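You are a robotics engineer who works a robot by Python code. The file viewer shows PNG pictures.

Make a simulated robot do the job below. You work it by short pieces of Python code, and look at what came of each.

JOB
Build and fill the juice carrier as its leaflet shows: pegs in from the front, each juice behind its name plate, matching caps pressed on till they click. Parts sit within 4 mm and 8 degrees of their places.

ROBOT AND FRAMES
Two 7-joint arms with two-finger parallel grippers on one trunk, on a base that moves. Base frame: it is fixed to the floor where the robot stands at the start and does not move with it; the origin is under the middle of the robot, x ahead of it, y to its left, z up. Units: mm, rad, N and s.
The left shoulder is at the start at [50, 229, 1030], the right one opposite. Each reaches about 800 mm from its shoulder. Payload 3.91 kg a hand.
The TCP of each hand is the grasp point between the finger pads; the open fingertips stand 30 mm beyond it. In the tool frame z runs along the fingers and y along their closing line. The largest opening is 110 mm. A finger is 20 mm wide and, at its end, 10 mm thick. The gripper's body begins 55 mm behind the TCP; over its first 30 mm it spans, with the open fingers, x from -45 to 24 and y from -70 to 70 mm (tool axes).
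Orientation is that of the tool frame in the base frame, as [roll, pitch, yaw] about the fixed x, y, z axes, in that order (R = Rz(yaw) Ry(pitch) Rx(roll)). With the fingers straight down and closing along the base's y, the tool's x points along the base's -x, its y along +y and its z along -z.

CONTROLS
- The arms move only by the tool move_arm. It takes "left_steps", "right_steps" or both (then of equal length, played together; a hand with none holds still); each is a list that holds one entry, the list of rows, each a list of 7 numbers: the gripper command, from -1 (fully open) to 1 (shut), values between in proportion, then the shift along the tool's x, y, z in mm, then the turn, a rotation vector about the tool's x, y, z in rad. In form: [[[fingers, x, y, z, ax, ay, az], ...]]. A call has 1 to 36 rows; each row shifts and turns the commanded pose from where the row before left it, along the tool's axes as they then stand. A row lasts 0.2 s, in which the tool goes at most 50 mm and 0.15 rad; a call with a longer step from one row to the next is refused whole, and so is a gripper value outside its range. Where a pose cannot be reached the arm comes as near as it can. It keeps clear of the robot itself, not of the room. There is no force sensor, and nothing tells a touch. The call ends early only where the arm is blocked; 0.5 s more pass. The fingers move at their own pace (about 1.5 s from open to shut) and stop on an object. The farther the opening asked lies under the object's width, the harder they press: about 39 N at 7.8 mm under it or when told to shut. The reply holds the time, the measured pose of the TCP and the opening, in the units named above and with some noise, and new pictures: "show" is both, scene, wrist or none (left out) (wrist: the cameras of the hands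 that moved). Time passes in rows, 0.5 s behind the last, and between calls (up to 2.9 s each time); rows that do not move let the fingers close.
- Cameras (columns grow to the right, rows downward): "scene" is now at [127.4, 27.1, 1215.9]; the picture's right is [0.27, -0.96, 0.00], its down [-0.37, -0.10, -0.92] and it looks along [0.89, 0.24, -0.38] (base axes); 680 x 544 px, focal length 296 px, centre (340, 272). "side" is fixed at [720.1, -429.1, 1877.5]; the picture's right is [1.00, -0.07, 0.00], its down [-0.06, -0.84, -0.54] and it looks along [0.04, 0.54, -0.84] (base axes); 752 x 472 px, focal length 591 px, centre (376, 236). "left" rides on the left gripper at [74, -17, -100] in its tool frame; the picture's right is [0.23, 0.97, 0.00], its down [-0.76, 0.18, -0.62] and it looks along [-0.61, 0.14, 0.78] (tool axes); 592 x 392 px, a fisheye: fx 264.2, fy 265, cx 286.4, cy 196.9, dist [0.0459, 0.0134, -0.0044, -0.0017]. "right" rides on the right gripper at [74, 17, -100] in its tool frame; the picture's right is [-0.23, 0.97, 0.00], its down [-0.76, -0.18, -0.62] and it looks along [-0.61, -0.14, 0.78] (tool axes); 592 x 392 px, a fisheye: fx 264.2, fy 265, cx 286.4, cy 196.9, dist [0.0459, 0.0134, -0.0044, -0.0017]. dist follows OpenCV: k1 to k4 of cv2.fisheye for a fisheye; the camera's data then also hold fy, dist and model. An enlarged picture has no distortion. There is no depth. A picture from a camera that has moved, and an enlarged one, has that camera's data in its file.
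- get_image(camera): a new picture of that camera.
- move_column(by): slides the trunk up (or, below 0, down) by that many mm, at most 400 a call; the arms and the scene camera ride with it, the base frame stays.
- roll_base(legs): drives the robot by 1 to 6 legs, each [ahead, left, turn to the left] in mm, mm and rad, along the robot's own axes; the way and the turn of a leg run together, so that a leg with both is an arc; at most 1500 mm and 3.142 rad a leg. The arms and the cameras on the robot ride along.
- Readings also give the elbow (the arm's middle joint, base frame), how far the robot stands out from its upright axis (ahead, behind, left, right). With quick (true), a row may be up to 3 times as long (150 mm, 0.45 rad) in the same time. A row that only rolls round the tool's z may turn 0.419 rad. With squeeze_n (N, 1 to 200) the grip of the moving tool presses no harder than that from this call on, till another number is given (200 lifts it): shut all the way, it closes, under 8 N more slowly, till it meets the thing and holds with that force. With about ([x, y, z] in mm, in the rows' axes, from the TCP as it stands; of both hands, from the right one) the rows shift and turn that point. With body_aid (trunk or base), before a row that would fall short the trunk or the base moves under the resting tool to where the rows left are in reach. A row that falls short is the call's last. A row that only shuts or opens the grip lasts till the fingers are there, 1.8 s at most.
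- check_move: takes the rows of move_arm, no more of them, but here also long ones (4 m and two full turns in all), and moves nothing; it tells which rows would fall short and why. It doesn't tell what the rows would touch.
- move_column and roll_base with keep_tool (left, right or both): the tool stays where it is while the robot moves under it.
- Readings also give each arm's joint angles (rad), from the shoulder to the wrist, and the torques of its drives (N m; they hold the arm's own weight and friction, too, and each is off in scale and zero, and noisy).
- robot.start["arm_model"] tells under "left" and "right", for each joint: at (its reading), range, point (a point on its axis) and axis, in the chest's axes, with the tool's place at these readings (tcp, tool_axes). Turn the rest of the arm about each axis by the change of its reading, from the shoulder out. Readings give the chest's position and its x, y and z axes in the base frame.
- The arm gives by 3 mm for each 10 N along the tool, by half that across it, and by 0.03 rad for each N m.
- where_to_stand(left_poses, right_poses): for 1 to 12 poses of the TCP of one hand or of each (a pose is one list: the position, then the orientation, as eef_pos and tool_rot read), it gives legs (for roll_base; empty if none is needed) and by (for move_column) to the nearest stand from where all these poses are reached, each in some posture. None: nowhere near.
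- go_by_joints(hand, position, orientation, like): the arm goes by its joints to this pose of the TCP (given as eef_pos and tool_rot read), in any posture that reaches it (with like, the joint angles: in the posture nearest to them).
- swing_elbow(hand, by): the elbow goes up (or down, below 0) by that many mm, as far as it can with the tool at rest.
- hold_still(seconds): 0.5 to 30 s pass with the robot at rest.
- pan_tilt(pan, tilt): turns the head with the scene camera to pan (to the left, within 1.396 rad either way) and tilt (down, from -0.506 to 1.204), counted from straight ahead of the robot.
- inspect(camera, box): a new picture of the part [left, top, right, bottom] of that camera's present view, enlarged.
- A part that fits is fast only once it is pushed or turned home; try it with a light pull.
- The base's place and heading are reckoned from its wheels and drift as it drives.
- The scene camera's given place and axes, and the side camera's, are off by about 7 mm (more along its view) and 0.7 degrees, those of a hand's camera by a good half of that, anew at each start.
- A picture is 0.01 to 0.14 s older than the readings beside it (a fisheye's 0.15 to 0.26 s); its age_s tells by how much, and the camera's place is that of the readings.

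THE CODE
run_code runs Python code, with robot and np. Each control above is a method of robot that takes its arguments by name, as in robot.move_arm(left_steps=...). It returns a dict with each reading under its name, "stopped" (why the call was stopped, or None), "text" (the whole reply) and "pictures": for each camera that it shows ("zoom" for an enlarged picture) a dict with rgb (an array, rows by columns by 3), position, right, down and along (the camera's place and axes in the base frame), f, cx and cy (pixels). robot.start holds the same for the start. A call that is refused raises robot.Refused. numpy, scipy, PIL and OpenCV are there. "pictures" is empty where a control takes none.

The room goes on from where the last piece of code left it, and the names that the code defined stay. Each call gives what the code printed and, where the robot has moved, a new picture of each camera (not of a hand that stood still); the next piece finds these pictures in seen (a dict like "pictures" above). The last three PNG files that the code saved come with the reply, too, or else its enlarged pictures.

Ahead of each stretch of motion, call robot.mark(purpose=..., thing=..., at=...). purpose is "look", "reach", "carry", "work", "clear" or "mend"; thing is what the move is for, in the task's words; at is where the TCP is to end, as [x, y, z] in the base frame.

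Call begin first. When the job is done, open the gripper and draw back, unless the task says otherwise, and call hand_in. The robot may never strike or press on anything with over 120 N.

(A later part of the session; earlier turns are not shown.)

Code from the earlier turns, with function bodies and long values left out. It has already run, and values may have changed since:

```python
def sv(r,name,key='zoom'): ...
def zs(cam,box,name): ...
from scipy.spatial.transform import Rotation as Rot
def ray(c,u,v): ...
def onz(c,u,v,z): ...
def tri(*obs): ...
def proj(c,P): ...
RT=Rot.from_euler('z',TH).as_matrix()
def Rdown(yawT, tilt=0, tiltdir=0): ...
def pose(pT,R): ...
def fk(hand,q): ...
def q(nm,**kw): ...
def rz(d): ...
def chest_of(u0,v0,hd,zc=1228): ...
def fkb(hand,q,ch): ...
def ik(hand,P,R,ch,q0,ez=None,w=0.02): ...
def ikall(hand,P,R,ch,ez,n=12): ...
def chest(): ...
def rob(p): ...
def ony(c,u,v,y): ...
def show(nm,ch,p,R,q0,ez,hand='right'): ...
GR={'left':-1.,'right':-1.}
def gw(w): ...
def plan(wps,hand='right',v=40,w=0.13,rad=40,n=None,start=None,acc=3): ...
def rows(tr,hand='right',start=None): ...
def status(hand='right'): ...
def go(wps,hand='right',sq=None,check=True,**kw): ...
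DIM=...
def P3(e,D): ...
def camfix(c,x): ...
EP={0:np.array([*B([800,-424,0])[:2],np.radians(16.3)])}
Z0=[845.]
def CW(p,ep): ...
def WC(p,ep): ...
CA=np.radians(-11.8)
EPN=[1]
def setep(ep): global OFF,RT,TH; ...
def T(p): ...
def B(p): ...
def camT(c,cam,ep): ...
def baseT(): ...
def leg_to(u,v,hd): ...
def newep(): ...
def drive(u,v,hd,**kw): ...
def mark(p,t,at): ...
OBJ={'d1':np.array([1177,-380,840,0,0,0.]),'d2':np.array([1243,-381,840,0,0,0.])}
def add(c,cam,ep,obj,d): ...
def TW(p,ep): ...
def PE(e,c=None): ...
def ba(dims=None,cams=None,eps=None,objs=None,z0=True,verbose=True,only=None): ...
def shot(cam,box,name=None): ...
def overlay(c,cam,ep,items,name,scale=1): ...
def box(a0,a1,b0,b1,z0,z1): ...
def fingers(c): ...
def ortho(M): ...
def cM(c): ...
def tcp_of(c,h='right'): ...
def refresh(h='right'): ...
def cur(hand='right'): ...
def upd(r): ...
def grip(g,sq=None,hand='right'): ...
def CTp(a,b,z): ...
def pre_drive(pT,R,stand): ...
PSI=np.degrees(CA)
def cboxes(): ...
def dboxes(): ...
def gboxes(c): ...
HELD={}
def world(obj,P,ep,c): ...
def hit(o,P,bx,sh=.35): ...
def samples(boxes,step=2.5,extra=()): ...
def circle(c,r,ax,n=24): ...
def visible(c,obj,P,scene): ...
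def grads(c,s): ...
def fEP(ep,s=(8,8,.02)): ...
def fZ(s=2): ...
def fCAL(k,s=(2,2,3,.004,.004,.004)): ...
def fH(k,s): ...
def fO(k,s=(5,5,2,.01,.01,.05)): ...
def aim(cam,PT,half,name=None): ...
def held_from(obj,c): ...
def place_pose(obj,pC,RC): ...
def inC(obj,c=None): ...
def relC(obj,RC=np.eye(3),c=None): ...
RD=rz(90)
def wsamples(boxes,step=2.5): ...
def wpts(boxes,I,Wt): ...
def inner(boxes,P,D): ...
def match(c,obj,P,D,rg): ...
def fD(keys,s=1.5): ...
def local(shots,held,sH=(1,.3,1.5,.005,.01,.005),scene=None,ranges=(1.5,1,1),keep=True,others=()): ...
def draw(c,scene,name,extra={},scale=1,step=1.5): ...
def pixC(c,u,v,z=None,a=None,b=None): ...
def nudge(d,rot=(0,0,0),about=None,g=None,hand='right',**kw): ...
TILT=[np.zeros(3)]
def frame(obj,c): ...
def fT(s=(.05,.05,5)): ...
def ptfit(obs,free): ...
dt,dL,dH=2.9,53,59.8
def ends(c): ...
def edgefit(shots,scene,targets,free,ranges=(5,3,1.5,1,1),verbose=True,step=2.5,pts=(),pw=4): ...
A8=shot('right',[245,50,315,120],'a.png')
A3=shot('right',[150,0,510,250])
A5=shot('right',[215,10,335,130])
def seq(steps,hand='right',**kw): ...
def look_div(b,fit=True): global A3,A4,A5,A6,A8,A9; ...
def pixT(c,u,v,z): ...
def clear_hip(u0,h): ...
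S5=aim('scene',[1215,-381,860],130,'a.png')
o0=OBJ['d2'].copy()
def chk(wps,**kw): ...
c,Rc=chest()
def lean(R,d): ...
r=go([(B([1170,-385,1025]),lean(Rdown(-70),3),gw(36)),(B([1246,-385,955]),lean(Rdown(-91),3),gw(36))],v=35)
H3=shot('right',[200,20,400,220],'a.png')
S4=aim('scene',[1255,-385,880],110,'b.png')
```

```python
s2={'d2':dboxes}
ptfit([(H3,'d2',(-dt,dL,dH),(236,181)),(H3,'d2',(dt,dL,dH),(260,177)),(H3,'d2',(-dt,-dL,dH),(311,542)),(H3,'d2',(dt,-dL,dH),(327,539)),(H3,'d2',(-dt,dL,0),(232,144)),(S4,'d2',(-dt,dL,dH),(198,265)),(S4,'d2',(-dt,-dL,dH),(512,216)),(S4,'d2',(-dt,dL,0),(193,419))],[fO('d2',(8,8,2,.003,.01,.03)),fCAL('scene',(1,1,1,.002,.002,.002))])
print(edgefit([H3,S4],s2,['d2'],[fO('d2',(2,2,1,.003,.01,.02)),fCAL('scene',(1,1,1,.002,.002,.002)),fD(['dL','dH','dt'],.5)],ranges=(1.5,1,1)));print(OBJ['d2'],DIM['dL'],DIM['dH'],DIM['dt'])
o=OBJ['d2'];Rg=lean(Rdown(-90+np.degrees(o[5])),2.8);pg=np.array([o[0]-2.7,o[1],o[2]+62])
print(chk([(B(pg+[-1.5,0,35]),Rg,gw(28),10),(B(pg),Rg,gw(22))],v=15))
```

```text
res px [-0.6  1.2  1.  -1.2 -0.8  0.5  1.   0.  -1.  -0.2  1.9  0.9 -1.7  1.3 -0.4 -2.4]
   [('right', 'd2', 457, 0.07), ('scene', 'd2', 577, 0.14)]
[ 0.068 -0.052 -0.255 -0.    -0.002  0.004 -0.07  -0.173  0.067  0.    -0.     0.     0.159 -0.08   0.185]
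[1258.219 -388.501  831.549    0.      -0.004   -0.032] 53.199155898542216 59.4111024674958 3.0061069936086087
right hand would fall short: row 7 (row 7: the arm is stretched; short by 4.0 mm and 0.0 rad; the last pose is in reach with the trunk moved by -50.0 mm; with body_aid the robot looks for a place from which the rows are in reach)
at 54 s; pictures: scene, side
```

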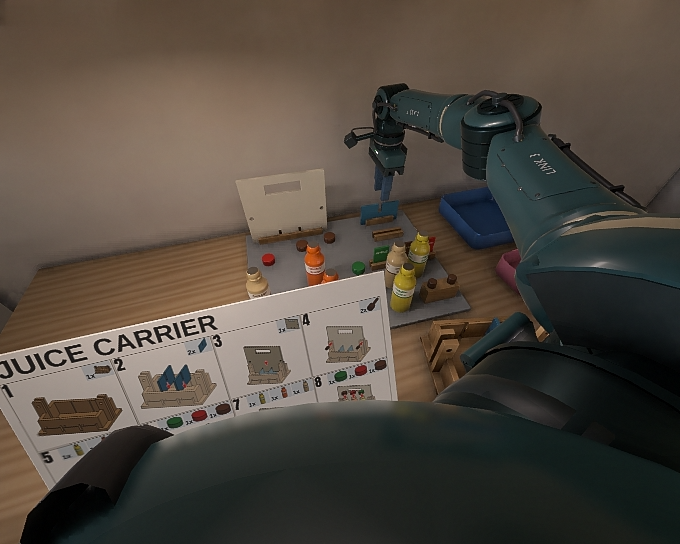

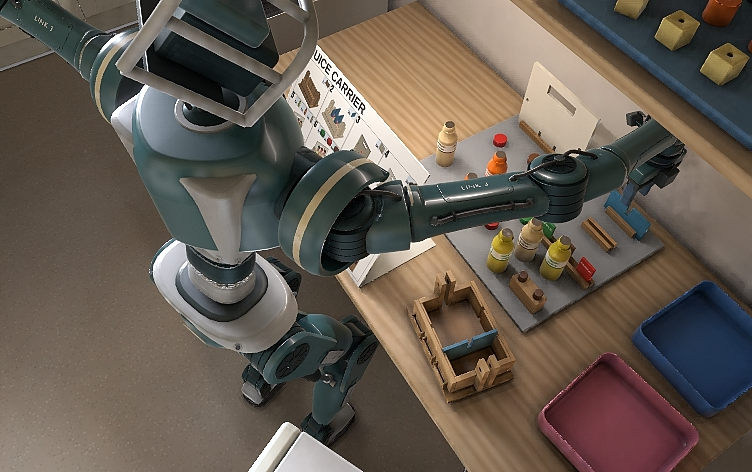

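```python
r=go([(B(pg+[-.5,0,52]),Rg,gw(28))],v=8)
if r:
    r=upd(robot.move_column(by=-52));status()
    H4=shot('right',[200,40,400,240],'a.png');S4=aim('scene',[1255,-385,880],90,'b.png')
    print(edgefit([H4,S4],s2,['d2'],[fO('d2',(2,2,2,.003,.01,.02)),fCAL('scene',(1,1,1,.002,.002,.002))],ranges=(3,1.5,1)));print(OBJ['d2'],held_from('d2',H4))
```

```text
right t 54.7 TCP [1253.1 -389.2  945.6] z-axis [ 0.05  -0.003 -0.999] x-axis [ 0.032  0.999 -0.002] w 27.7 
  q [1.545, 0.682, -1.88, 0.414, -1.283, 1.372, -1.511] elbow [ 945.4 -378.5 1173. ] chest z 1185.0 
  tq [13.6, 0.57, 2.07, -0.16, 0.0, -0.18, -0.1] stopped None
  rows 3 miss [-1.9 -0.7  0.1] rot [-0.19 -0.08 -0.01]
right t 56.0 TCP [1253.3 -387.6  894.2] z-axis [ 0.052 -0.002 -0.999] x-axis [ 0.031  1.    -0.001] w 27.7 
  q [1.531, 0.675, -1.855, 0.398, -1.299, 1.37, -1.518] elbow [ 946.7 -378.2 1122.4] chest z 1138.5 
  tq [12.8, 0.72, 2.03, -0.13, 0.0, -0.28, -0.07] stopped None
   [('right', 'd2', 356, 0.24), ('scene', 'd2', 360, 0.1)]
[-0.117  0.368  0.67  -0.    -0.006  0.005  0.028 -0.042  0.215  0.    -0.     0.   ]
[1258.102 -388.133  832.219   -0.      -0.01    -0.026] [-0.336  1.577 62.152 -2.205 -2.194 -0.045]
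at 56 s; pictures: scene, right, left, side, a.png, b.png
```

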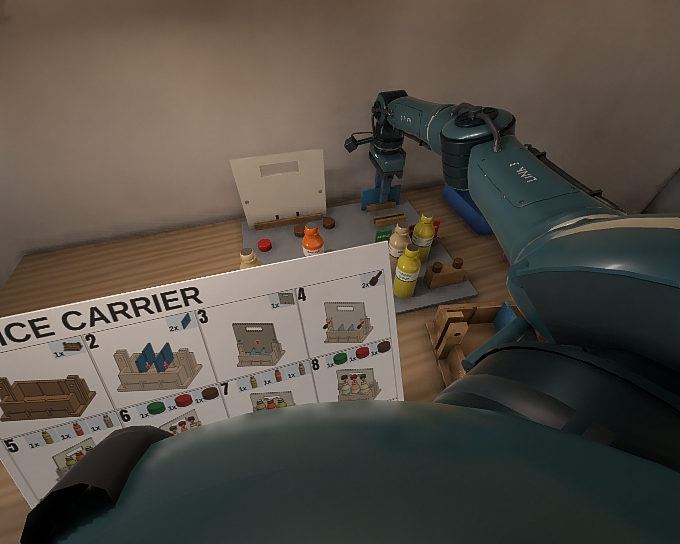

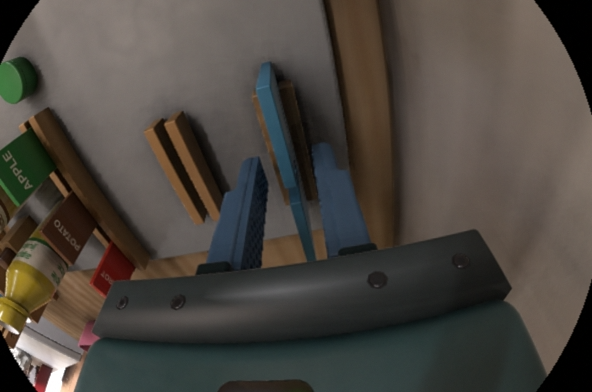

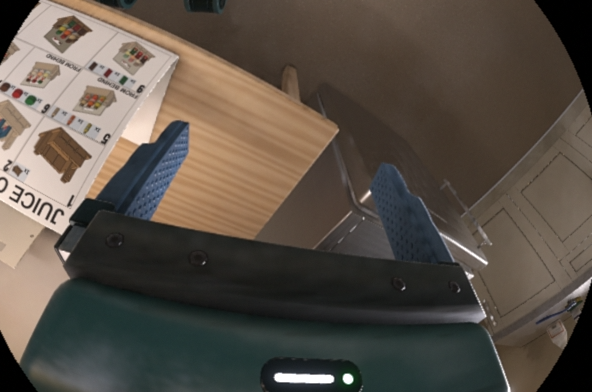

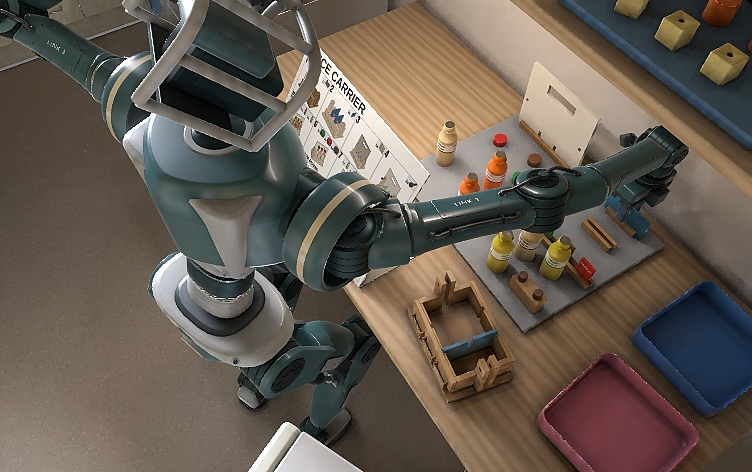

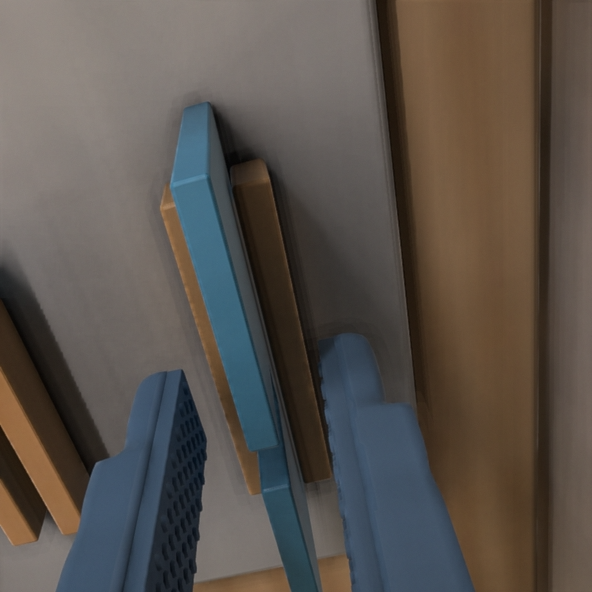

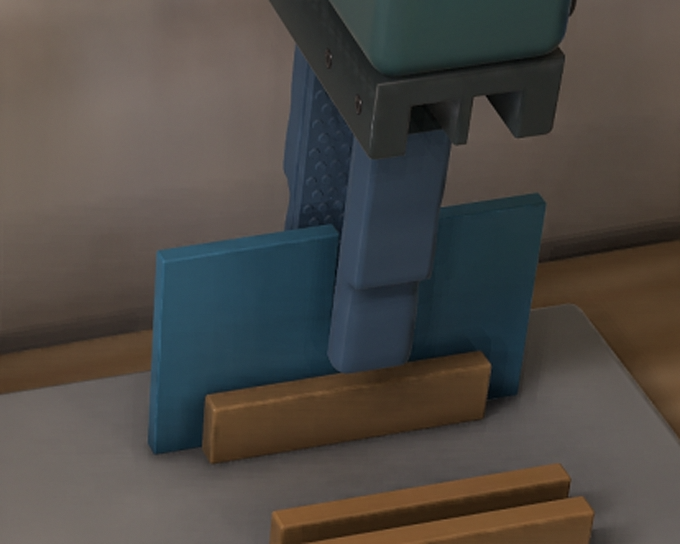

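```python
r=upd(robot.move_arm(right_steps=[[[gw(20),0,1.0,0,0,0,0],[1,0,0,0,0,0,0]]],squeeze_n=35));GR['right']=1;status()
HELD['hd']=held_from('d2',dict(ep=EPN[0],tcp=cur()));HELD['hd'][1]=.15;HELD['hd'][3:]=[-2.2214,-2.2214,0]
mark('carry','second divider',CTp(0,26,893))
r=upd(robot.move_column(by=52));status()
G2=shot('right',[225,45,325,185],'a.png');G2s=aim('scene',[1255,-385,925],80,'b.png')
d=edgefit([G2,G2s],{'hd':dboxes},['hd'],[fH('hd',(2,.2,2,.02,.02,.02)),fCAL('scene',(1,1,1,.002,.002,.002))],ranges=(2,1.5,1));print(d,HELD['hd'])
```

```text
right t 57.4 TCP [1254.5 -390.   892.2] z-axis [ 0.045 -0.002 -0.999] x-axis [ 0.032  0.999 -0.   ] w 5.4 
  q [1.52, 0.649, -1.852, 0.342, -1.292, 1.386, -1.546] elbow [ 944.4 -366.3 1119.8] chest z 1138.6 
  tq [13.78, -0.12, 1.94, -0.42, 0.05, -0.7, -0.09] stopped None
right t 58.6 TCP [1255.2 -389.7  944.9] z-axis [ 0.049 -0.003 -0.999] x-axis [ 0.033  0.999 -0.001] w 5.4 
  q [1.546, 0.656, -1.923, 0.365, -1.234, 1.375, -1.539] elbow [ 947.9 -368.8 1171.5] chest z 1185.6 
  tq [13.99, -0.24, 1.89, -1.29, -0.05, -0.05, -0.14] stopped None
   [('right', 'hd', 255, 0.21), ('scene', 'hd', 420, 0.1)]
[-1.418  0.031  1.619 -0.003  0.008 -0.002  0.29   0.115 -0.217 -0.001  0.001  0.   ] [ 0.524  0.181 61.74  -2.224 -2.213 -0.002]
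at 59 s; pictures: scene, right, left, side, a.png, b.png
```

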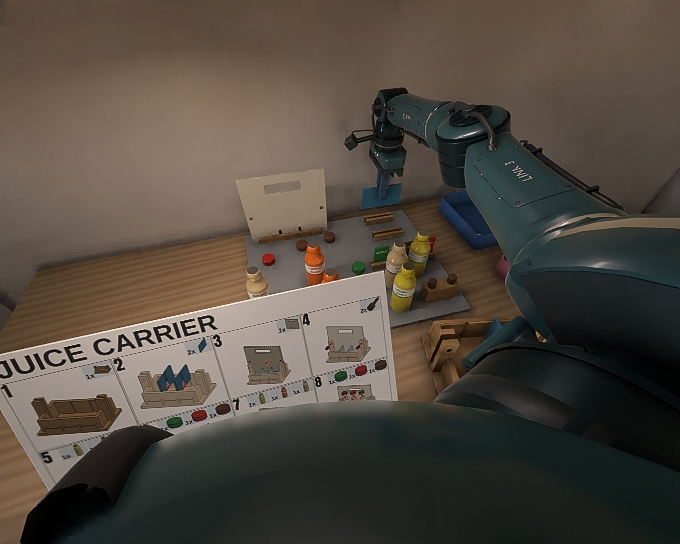

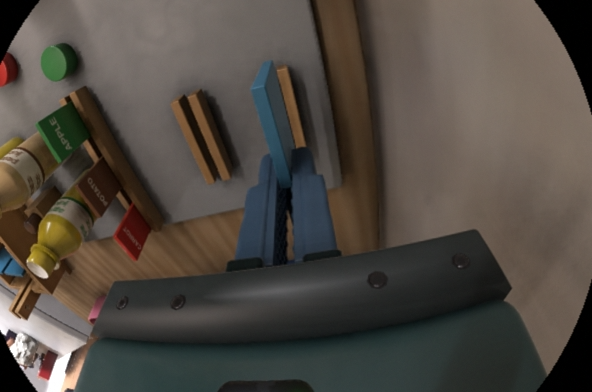

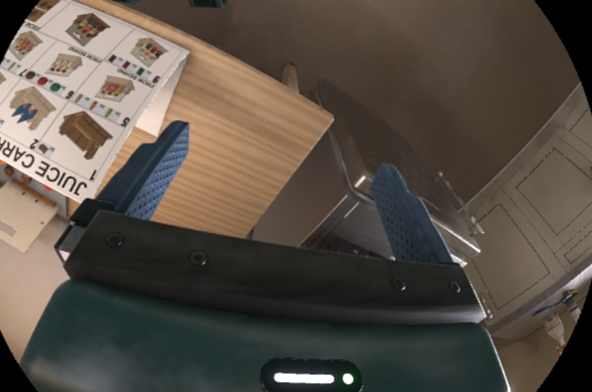

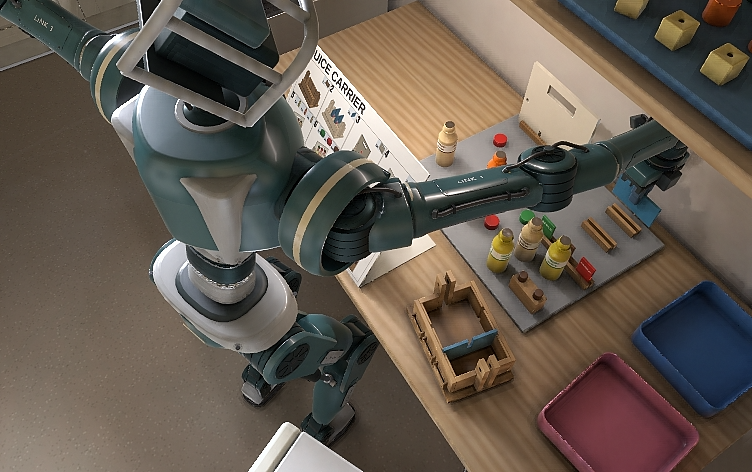

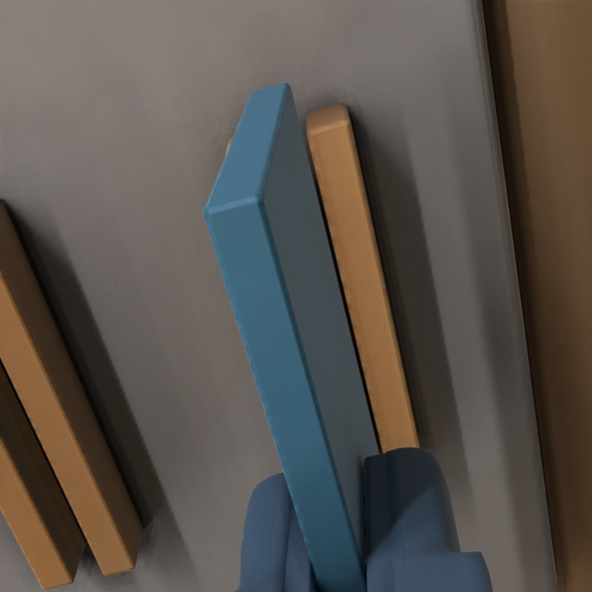

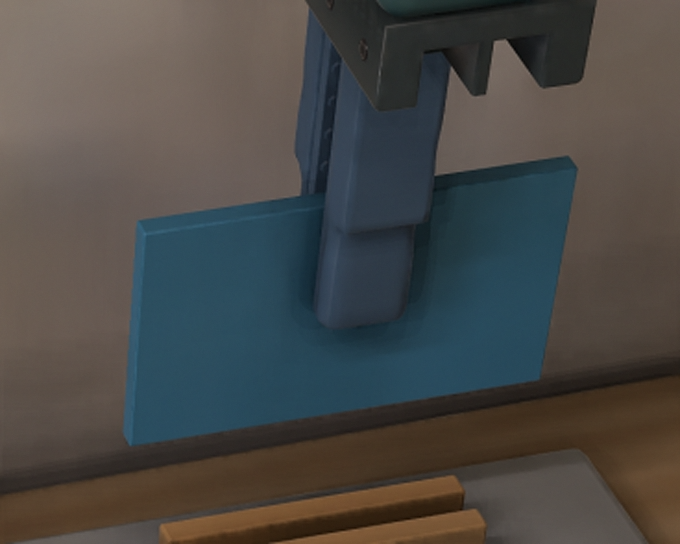

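```python
DIM.update(dL=53.15,dt=2.95,dH=59.6)
CST=(470,-60,0)
Pn,Rn=pre_drive(CTp(0,26,1035),Rdown(PSI),CST);print(T(Pn))
r=go([(B([1190,-385,1045]),lean(Rdown(-75),2),None,50),(Pn,Rn,None)])
if r:
    r=drive(*CST);status()
    def D1b(): return dboxes()
    sc={'C':cboxes,'hd':dboxes,'D1':D1b}
    A1=shot('right',[130,0,440,220]);A2=shot('scene',[325,200,500,365])
    print(edgefit([A1,A2],sc,['C'],[fEP(EPN[0],(10,10,.03))],ranges=(10,7,4,2)))
    print(edgefit([A1,A2],sc,['C','hd'],[fEP(EPN[0],(3,3,.01)),fZ(1.5),fCAL('scene',(1,1,1,.002,.002,.002)),fH('hd',(1,.1,1,.005,.005,.005))],ranges=(2,1,1)),HELD['hd'],Z0)
    relC('hd',RD);draw(A1,sc,'a.png');draw(A2,sc,'b.png')
```

```text
[ 959.3 -288.6 1035. ]
right t 62.3 TCP [ 957.4 -287.3 1035.2] z-axis [-0.001  0.005 -1.   ] x-axis [-0.994 -0.108  0.001] w 5.4 
  q [2.005, 1.4, -1.89, 2.208, -1.445, 1.611, -2.138] elbow [ 804.9 -543.3 1215.5] chest z 1185.7 
  tq [4.56, -4.0, 5.27, 0.2, 0.13, -0.18, -0.13] stopped None
  rows 16 miss [-1.9  1.3  0.2] rot [ 0.29  0.07 -0.06]
base (array([466. , -56.3]), np.float64(1.09)) ep 8 None
right t 63.9 TCP [ 811.5 -382.2 1035.1] z-axis [-0.     0.005 -1.   ] x-axis [-0.982  0.187  0.001] w 5.4 
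  q [2.005, 1.398, -1.89, 2.206, -1.443, 1.611, -2.138] elbow [ 594.  -588.3 1211.7] chest z 1187.3 
  tq [4.92, -3.44, 5.16, 0.61, 0.0, -0.12, -0.09] stopped None
   [('right', 'C', 1405, 0.45), ('scene', 'C', 1435, 0.48)]
[-0.456 -0.243 -0.003]
   [('right', 'C', 1406, 0.34), ('right', 'hd', 254, 0.3), ('scene', 'C', 1408, 0.24), ('scene', 'hd', 340, 0.18)]
[-0.226 -0.288  0.001 -0.197 -0.432  0.259  0.017 -0.001  0.001 -0.     0.691 -0.006 -0.29  -0.    -0.003  0.001] [ 1.215  0.176 61.45  -2.225 -2.216 -0.001] [830.3033001921474]
hd in carrier [  1.19  33.68 143.36] rot deg [0.18 0.12 1.39]
at 64 s; pictures: scene, right, left, side, a.png, b.png
```

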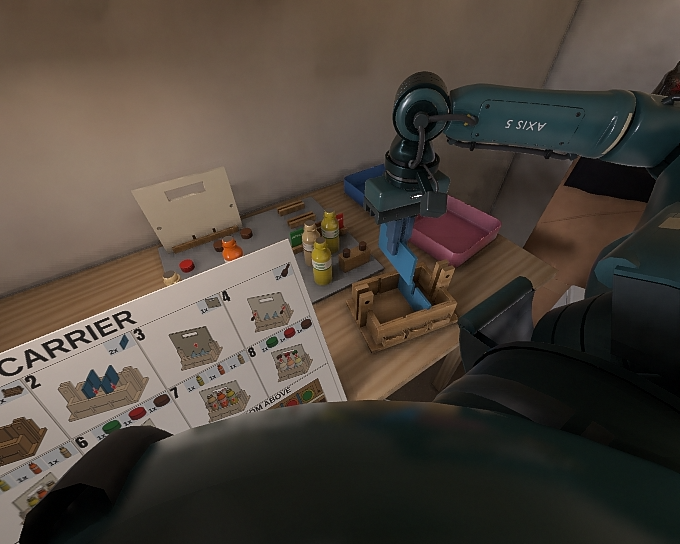

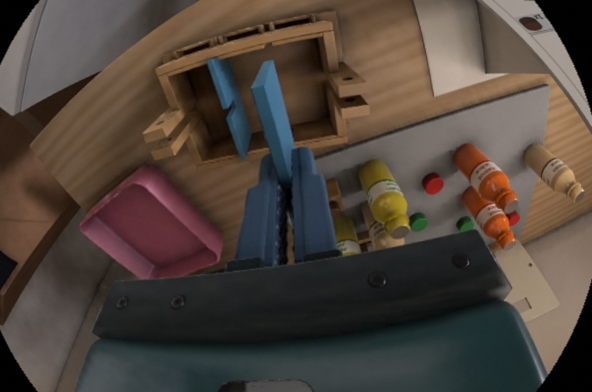

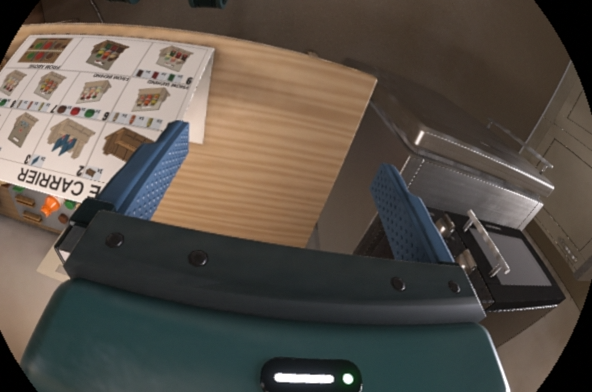

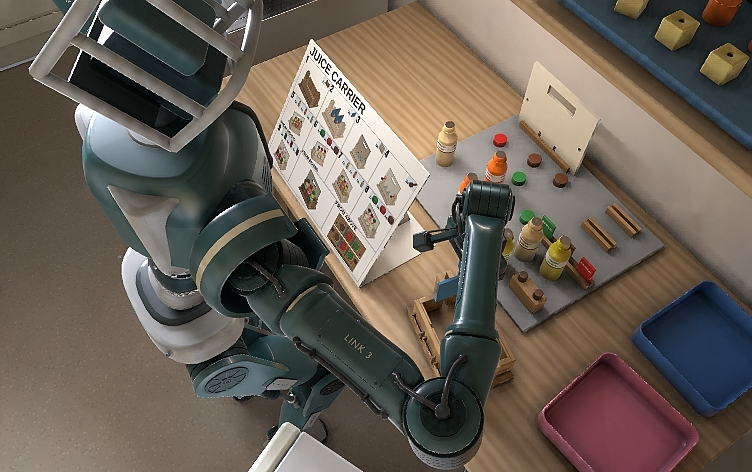

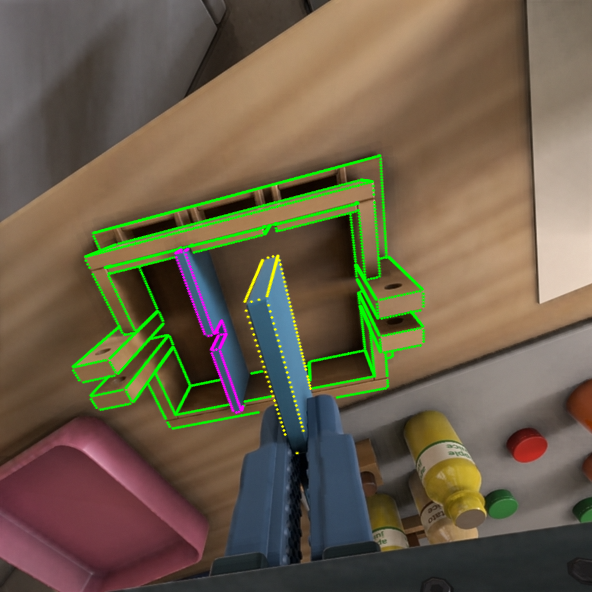

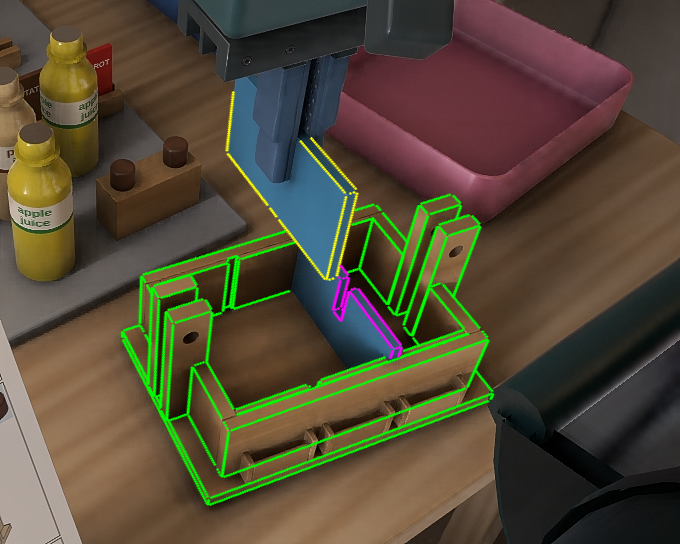

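```python
def ry(d): return Rot.from_euler('y',d,degrees=True).as_matrix()
def rx(d): return Rot.from_euler('x',d,degrees=True).as_matrix()
RDt=ry(-2.5)@RD
P,R=place_pose('hd',np.array([-53.2,26.1,54])-RDt@[0,53.15,0],RDt)
r=go([(P+[0,0,25],R,None,15,25),(P,R,None,0,12)])
look_div(26)
```

```text
right t 65.5 TCP [ 806.3 -387.7  949.5] z-axis [ 0.042 -0.011 -0.999] x-axis [-0.977  0.207 -0.043] w 5.4 
  q [1.799, 1.435, -1.995, 2.244, -1.709, 1.377, -2.093] elbow [ 584.6 -591.9 1192.2] chest z 1187.3 
  tq [4.49, -2.08, 5.12, 1.71, -0.06, -0.2, -0.13] stopped None
  rows 7 miss [-0.4  0.7  1.4] rot [-0.2   0.12  0.04]
   [('right', 'C', 1322, 0.31), ('scene', 'C', 1296, 0.19), ('right', 'C', 258, 0.23), ('scene', 'C', 420, 0.11)]
[ 0.516  0.575  0.001 -0.001  0.001 -0.947 -0.274  0.124  0.38  -0.    -0.001 -0.   ] [-0.078  0.053] -0.947231073969514
   [('scene', 'hd', 308, 0.16), ('right', 'hd', 200, 0.18), ('scene', 'hd', 309, 0.12), ('right', 'hd', 184, 0.18), ('scene', 'hd', 71, 0.03)]
[-0.84   0.004  2.908 -0.    -0.006  0.007] [ 0.374  0.179 64.358 -2.225 -2.222  0.006]
hd in carrier [-0.4  26.05 54.89] rot deg [ 0.14 -2.42 -0.15]
[array([-53.4 ,  26.12,  53.59]), array([52.5 , 25.83, 58.15])]
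at 66 s; pictures: scene, right, side, a.png, b.png, c.png
```

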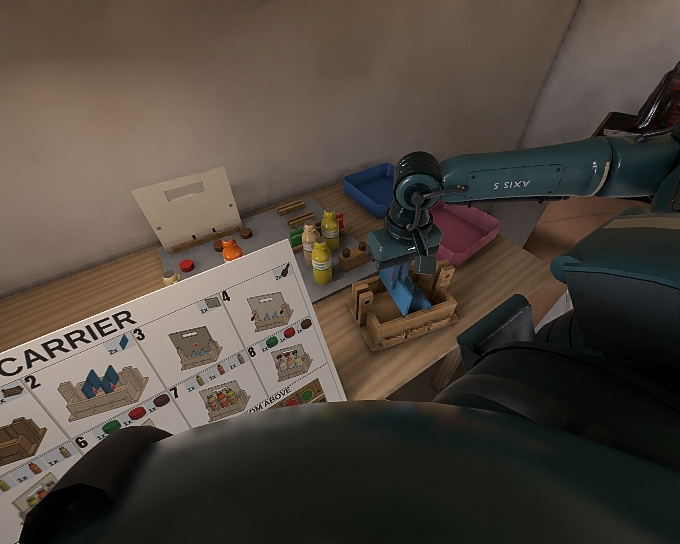

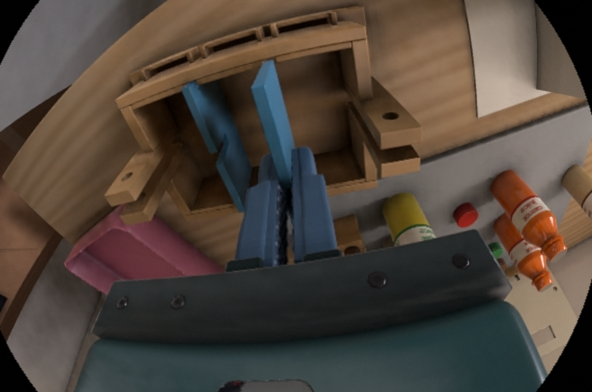

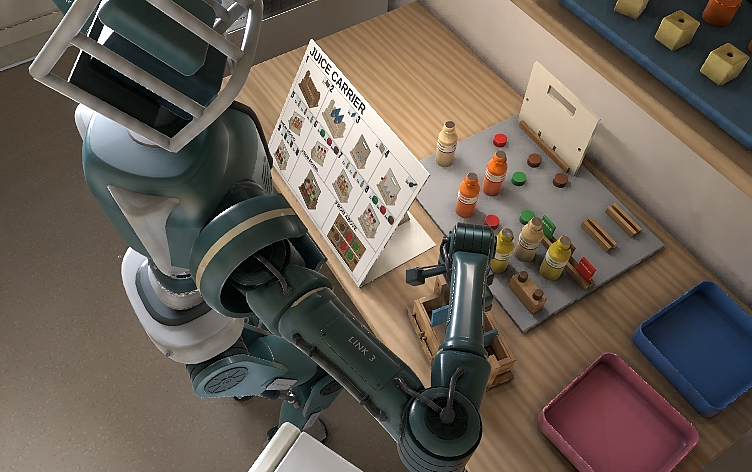

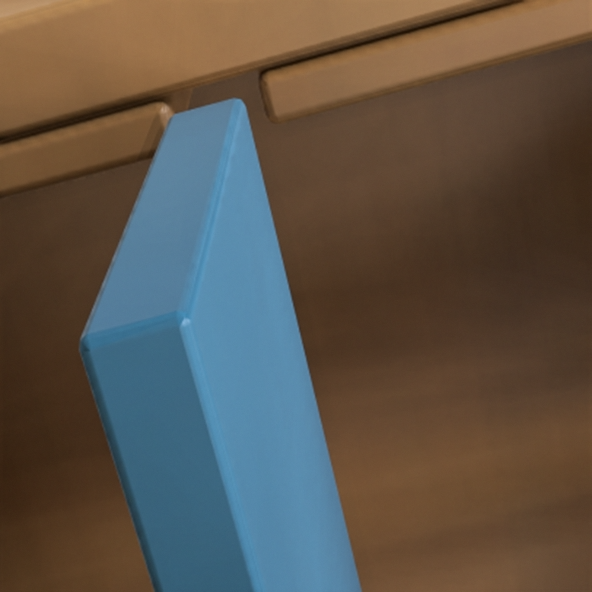

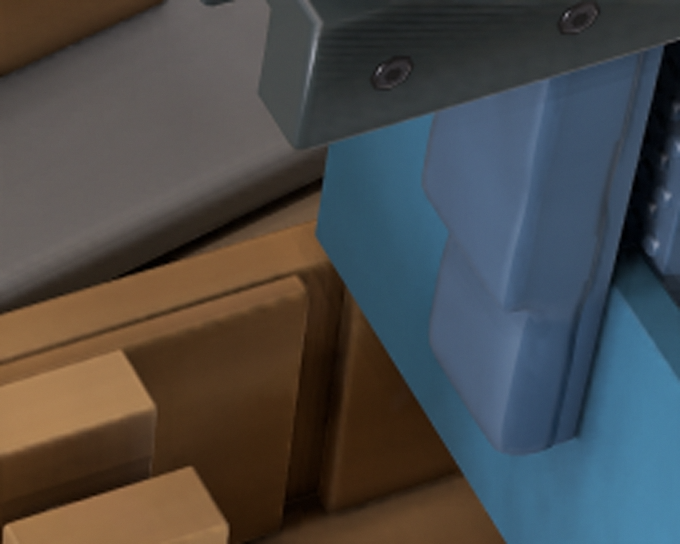

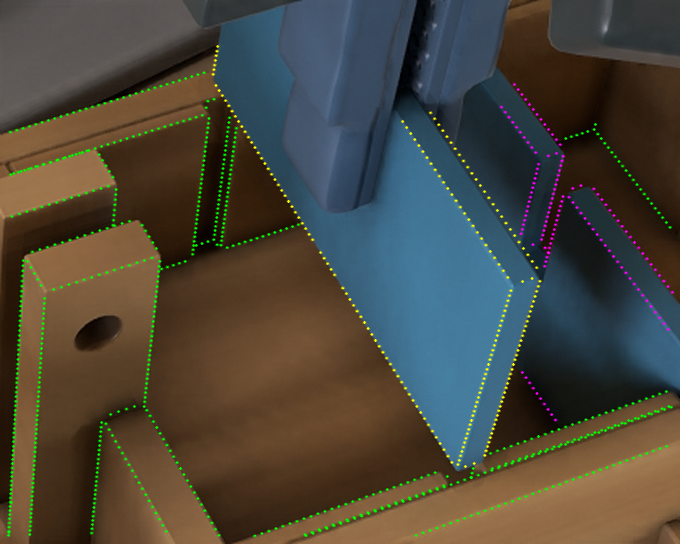

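```python
Rh,th_=frame('hd',A5);piv=Rh@[0,53,0]+th_
r=seq([((0,.2,-5),(0,0,.1),piv),((-.6,0,-1.5),(0,0,0),None),((0,0,-.5),(0,2.4,0),piv+[0,0,-6.5]),((0,0,-4),(0,0,0),None)],v=2.5,w=.014)
look_div(26)
```

```text
right t 67.6 TCP [ 808.7 -388.4  936.4] z-axis [ 0.005  0.003 -1.   ] x-axis [-0.978  0.209 -0.004] w 5.4 
  q [1.77, 1.41, -2.004, 2.201, -1.688, 1.354, -2.117] elbow [ 592.2 -590.4 1191.1] chest z 1187.3 
  tq [4.66, -2.11, 5.12, 1.69, -0.04, -0.1, -0.08] stopped None
  rows 10 miss [ 0.9 -0.3  0.1] rot [ 0.3  -0.23 -0.12]
   [('right', 'C', 1290, 0.28), ('scene', 'C', 1264, 0.2), ('right', 'C', 238, 0.17), ('scene', 'C', 383, 0.1)]
[ 0.414  0.817  0.    -0.    -0.001  0.801 -0.565 -0.239 -0.19   0.001 -0.    -0.   ] [-0.092  0.013] -0.14576158698837402
   [('scene', 'hd', 285, 0.11), ('right', 'hd', 177, 0.24), ('scene', 'hd', 285, 0.11), ('right', 'hd', 162, 0.24), ('scene', 'hd', 71, 0.09)]
[ 0.05  -0.04  -1.085  0.001 -0.003  0.002] [ 0.424  0.14  63.273 -2.224 -2.224  0.007]
hd in carrier [-0.46 25.92 42.85] rot deg [ 0.58 -0.19 -0.25]
[array([-53.47,  26.08,  42.85]), array([52.53, 25.61, 43.23])]
at 68 s; pictures: scene, right, side, a.png, b.png, c.png
```

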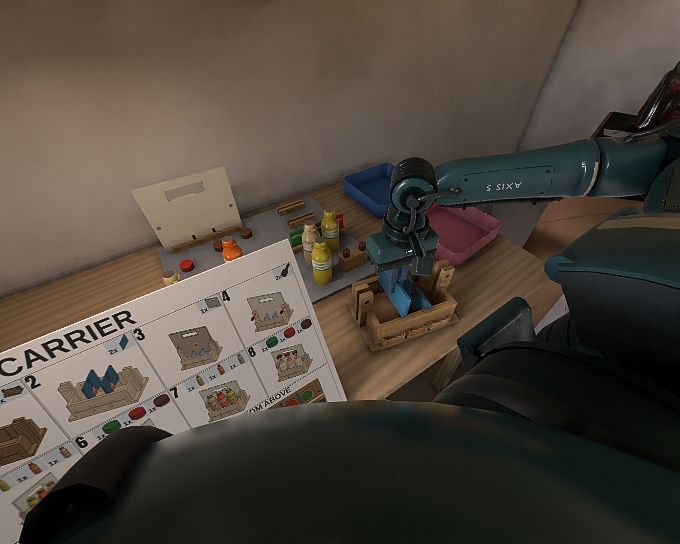

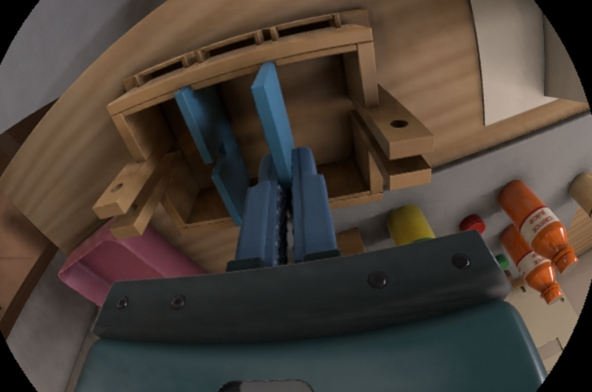

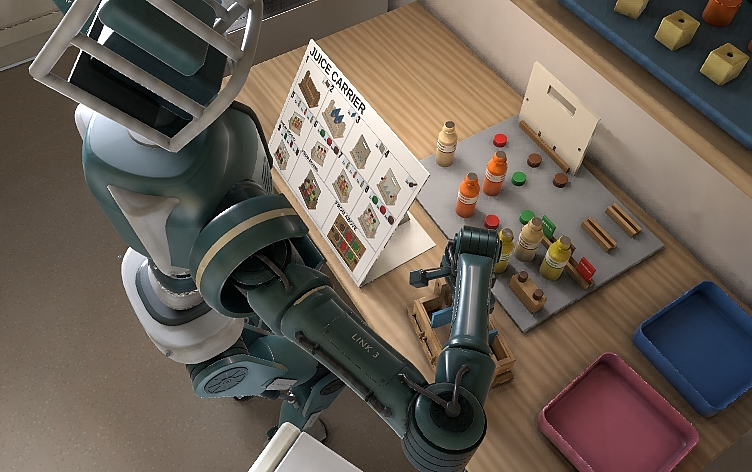

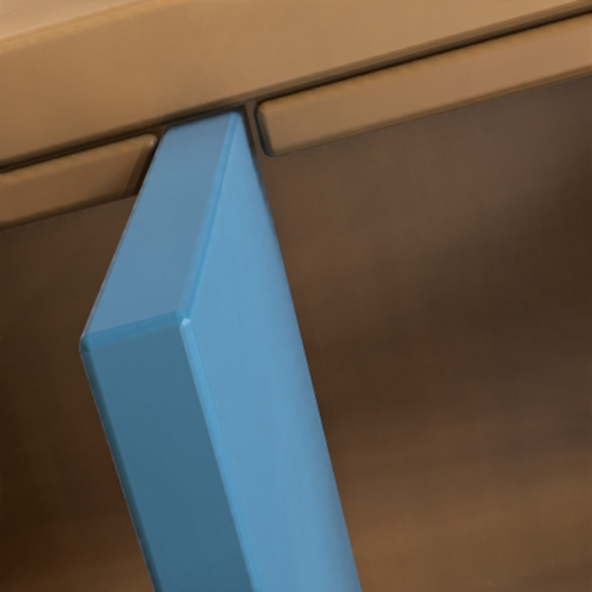

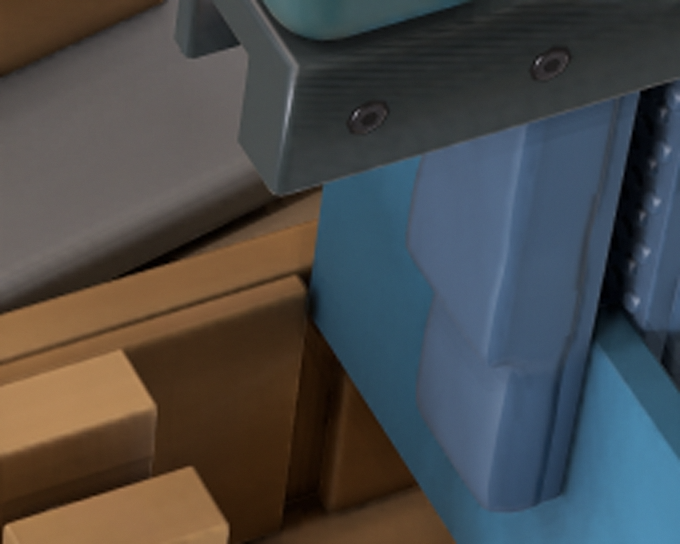

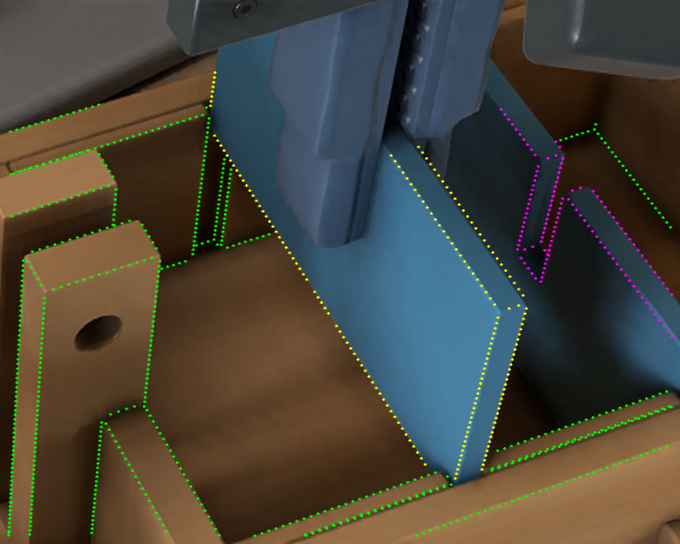

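```python
mark('work','second divider: press home',CTp(0,26,893))
Rw=Rot.from_euler('z',EP[EPN[0]][2]).as_matrix();P,R=cur()
r=go([(P+Rw@[0,.3,-38],Rw@rx(-.3)@Rw.T@R,None,0,9),(P+Rw@[0,.3,-46.5],Rw@rx(-.3)@Rw.T@R,None,0,3)])
look_div(26)
```

```text
right t 69.7 TCP [ 807.8 -390.9  893.4] z-axis [ 0.002 -0.007 -1.   ] x-axis [-0.978  0.207 -0.003] w 5.4 
  q [1.676, 1.356, -2.072, 2.149, -1.778, 1.23, -2.091] elbow [ 606.3 -585.1 1190. ] chest z 1188.6 
  tq [2.22, -1.9, 2.9, 1.46, 0.01, -0.39, -0.11] stopped None
  rows 10 miss [-0.2 -2.3  3.5] rot [-0.26  0.12  0.1 ]
   [('right', 'C', 969, 0.23), ('scene', 'C', 1112, 0.2), ('right', 'C', 181, 0.15), ('scene', 'C', 279, 0.1)]
[-0.04  -2.198 -0.001 -0.001  0.     1.096  0.748 -0.219 -0.075  0.001  0.002 -0.001] [-0.135  0.02 ] 0.9505173670289229
   [('scene', 'hd', 96, 0.27), ('right', 'hd', 54, 0.25), ('scene', 'hd', 96, 0.28), ('right', 'hd', 46, 0.24)]
[-0.545  0.003  0.047  0.003 -0.011  0.003] [-0.121  0.143 63.32  -2.222 -2.235  0.01 ]
hd in carrier [ 0.85 25.4  -0.2 ] rot deg [ 0.31 -0.29 -0.46]
[array([-52.15,  25.83,  -1.38]), array([53.85, 24.98, -0.81])]
at 70 s; pictures: scene, right, side, a.png, b.png, c.png
```

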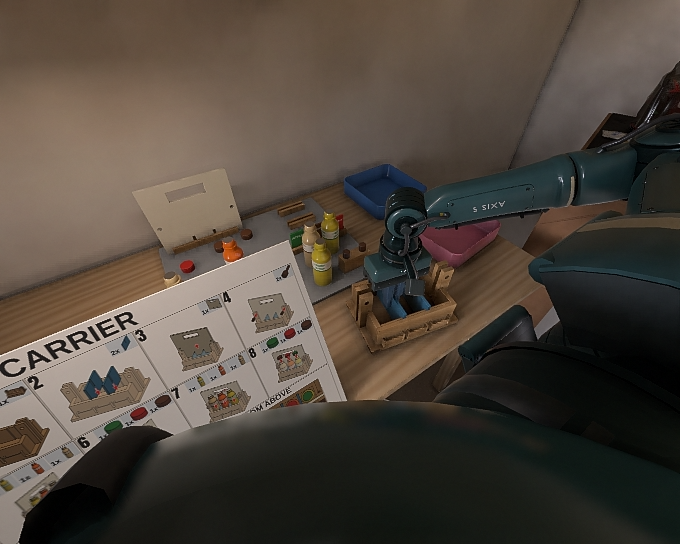

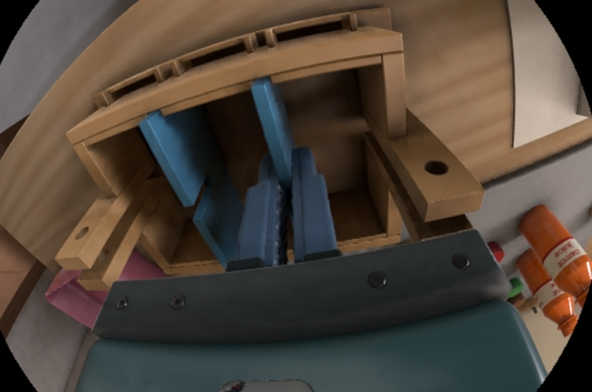

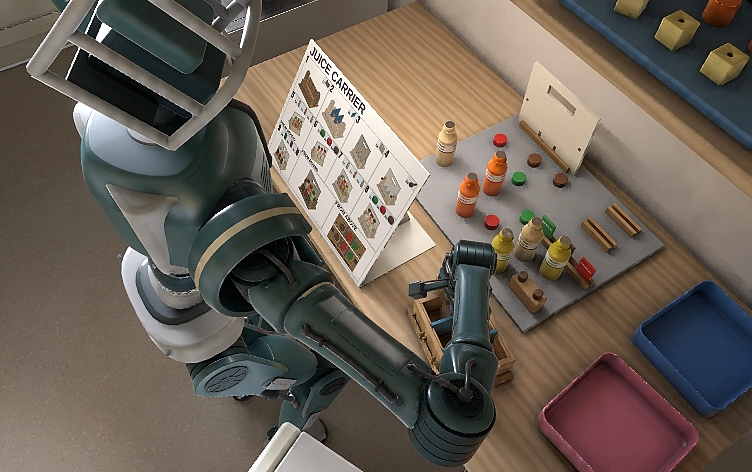

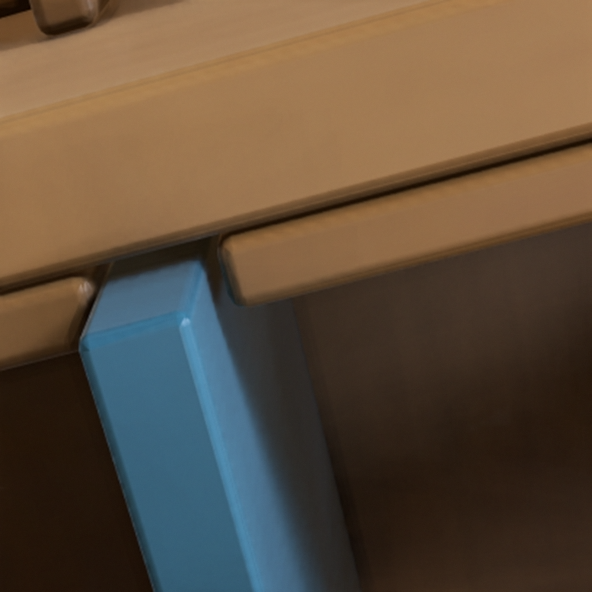

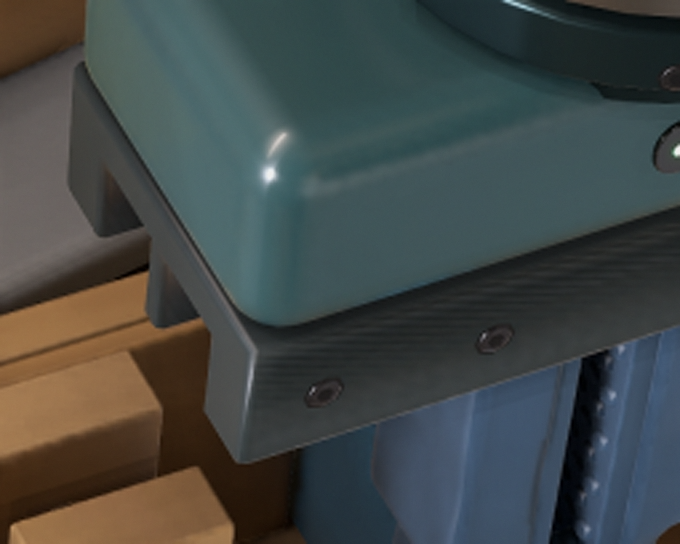

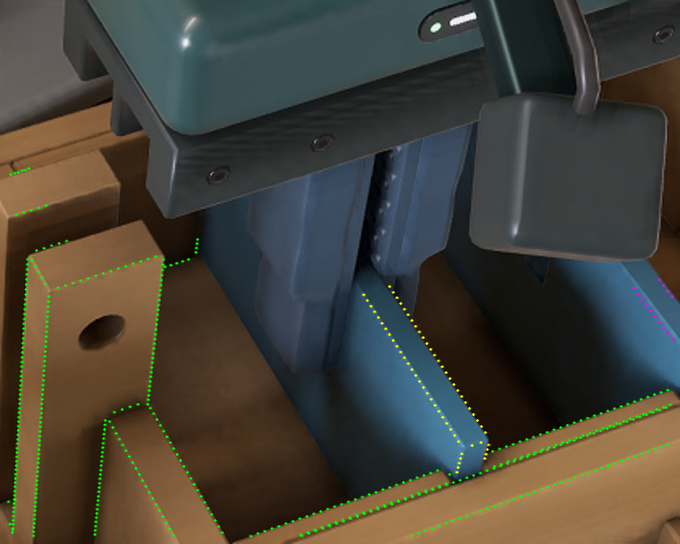

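```python
A10=shot('right',[125,90,215,170],'a.png');A11=shot('right',[150,160,250,250],'b.png')
zz=TILT[0][2]
print('D2 top front',[pixC(A8,*p,z=59.6+zz) for p in [(100,336),(175,317)]],'wall',[pixC(A8,*p,z=50+zz) for p in [(40,277),(300,216)]])
OBJ['D1']=np.r_[CTp(0,-26,Z0[0]+zz),0,0,CA+np.pi/2]
d=edgefit([A3,A10,A11],sc,['D1'],[fO('D1',(2,2,.3,.002,.002,.01))],ranges=(2,1,1));relC('D1',RD,A3);draw(A11,sc,'c.png')
```

```text
D2 top front [array([-53.14,  24.35,  60.55]), array([-53.14,  28.28,  60.55])] wall [array([-54.53,  20.26,  50.95]), array([-54.25,  34.71,  50.95])]
   [('right', 'D1', 274, 0.12), ('right', 'D1', 88, 0.3), ('right', 'D1', 227, 0.25)]
D1 in carrier [  0.18 -26.41   1.02] rot deg [0.01 0.   0.52]
at 70 s; pictures: a.png, b.png, c.png
```

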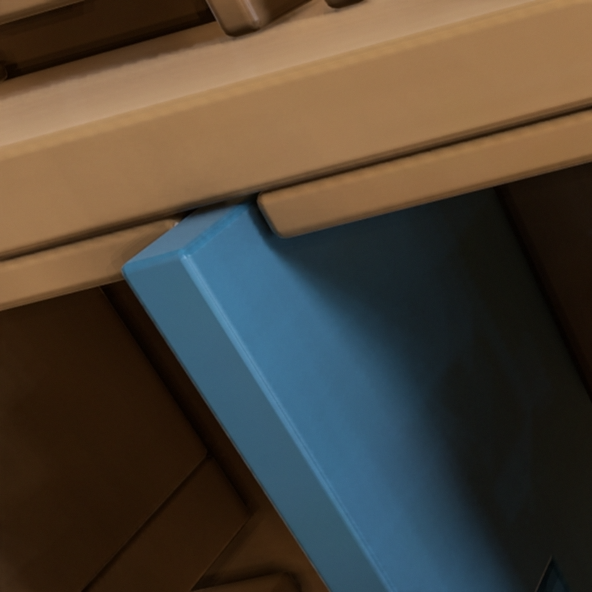

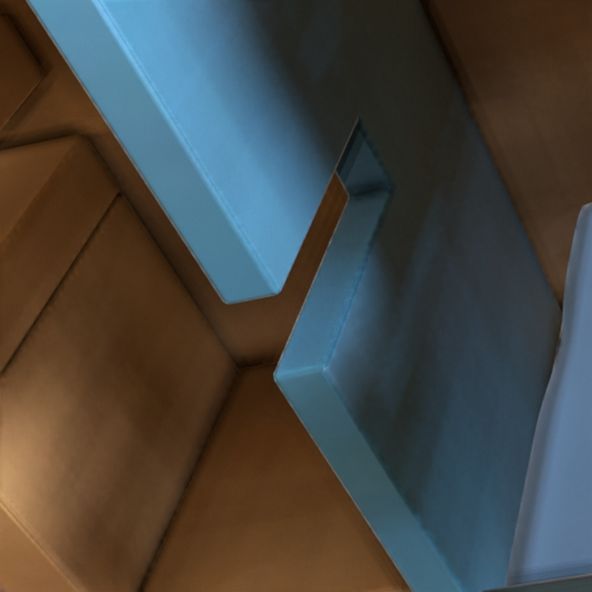

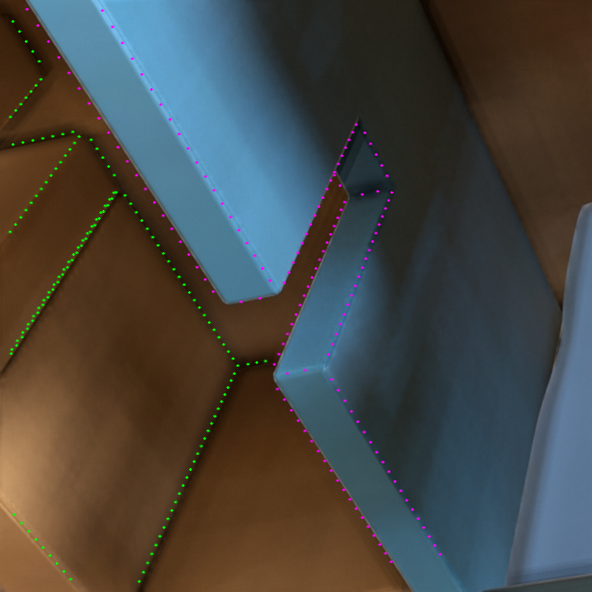

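```python
OBJ['D2']=np.r_[CTp(0.2,26,Z0[0]),0,0,CA+np.pi/2];OBJ['D1'][2]=Z0[0];TILT[0]=np.zeros(3)
mark('clear','second divider',CTp(0,26,1075))
P,R=cur()
r=go([(P+[0,0,5],R,gw(16),0,10),(P+[0,0,12],R,gw(24),0,15),(P+[0,0,70],R,gw(32),20,30),(B([835,-395,1085]),Rdown(-40),gw(38))])
C2=shot('right',[120,0,420,240]);C2s=shot('scene',[335,255,475,365],'c.png')
mark('reach','handle board',[1255,-135,992])
r=drive(513,-12,24);status()
BS=aim('scene',[1255,-135,930],170,'b.png')
```

```text
right t 72.1 TCP [ 832.3 -393.5 1081.4] z-axis [ 0.005  0.005 -1.   ] x-axis [-0.768  0.64  -0.   ] w 37.8 
  q [2.044, 1.353, -1.803, 2.086, -1.368, 1.714, -1.689] elbow [ 602.1 -584.2 1221.2] chest z 1188.0 
  tq [5.65, -3.61, 5.4, 0.52, 0.03, -0.05, -0.13] stopped None
  rows 9 miss [-2.7  1.5 -3.6] rot [ 0.3  -0.28  0.18]
base (array([510.4, -12.3]), np.float64(23.7)) ep 9 None
right t 73.8 TCP [ 980.  -182.3 1081.4] z-axis [ 0.001  0.007 -1.   ] x-axis [-0.956  0.295  0.001] w 37.8 
  q [2.044, 1.353, -1.803, 2.086, -1.368, 1.714, -1.691] elbow [ 841.7 -446.8 1219.8] chest z 1188.7 
  tq [5.41, -3.79, 5.44, 0.51, 0.06, -0.24, -0.16] stopped None
at 74 s; pictures: scene, right, left, side, c.png, b.png
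```

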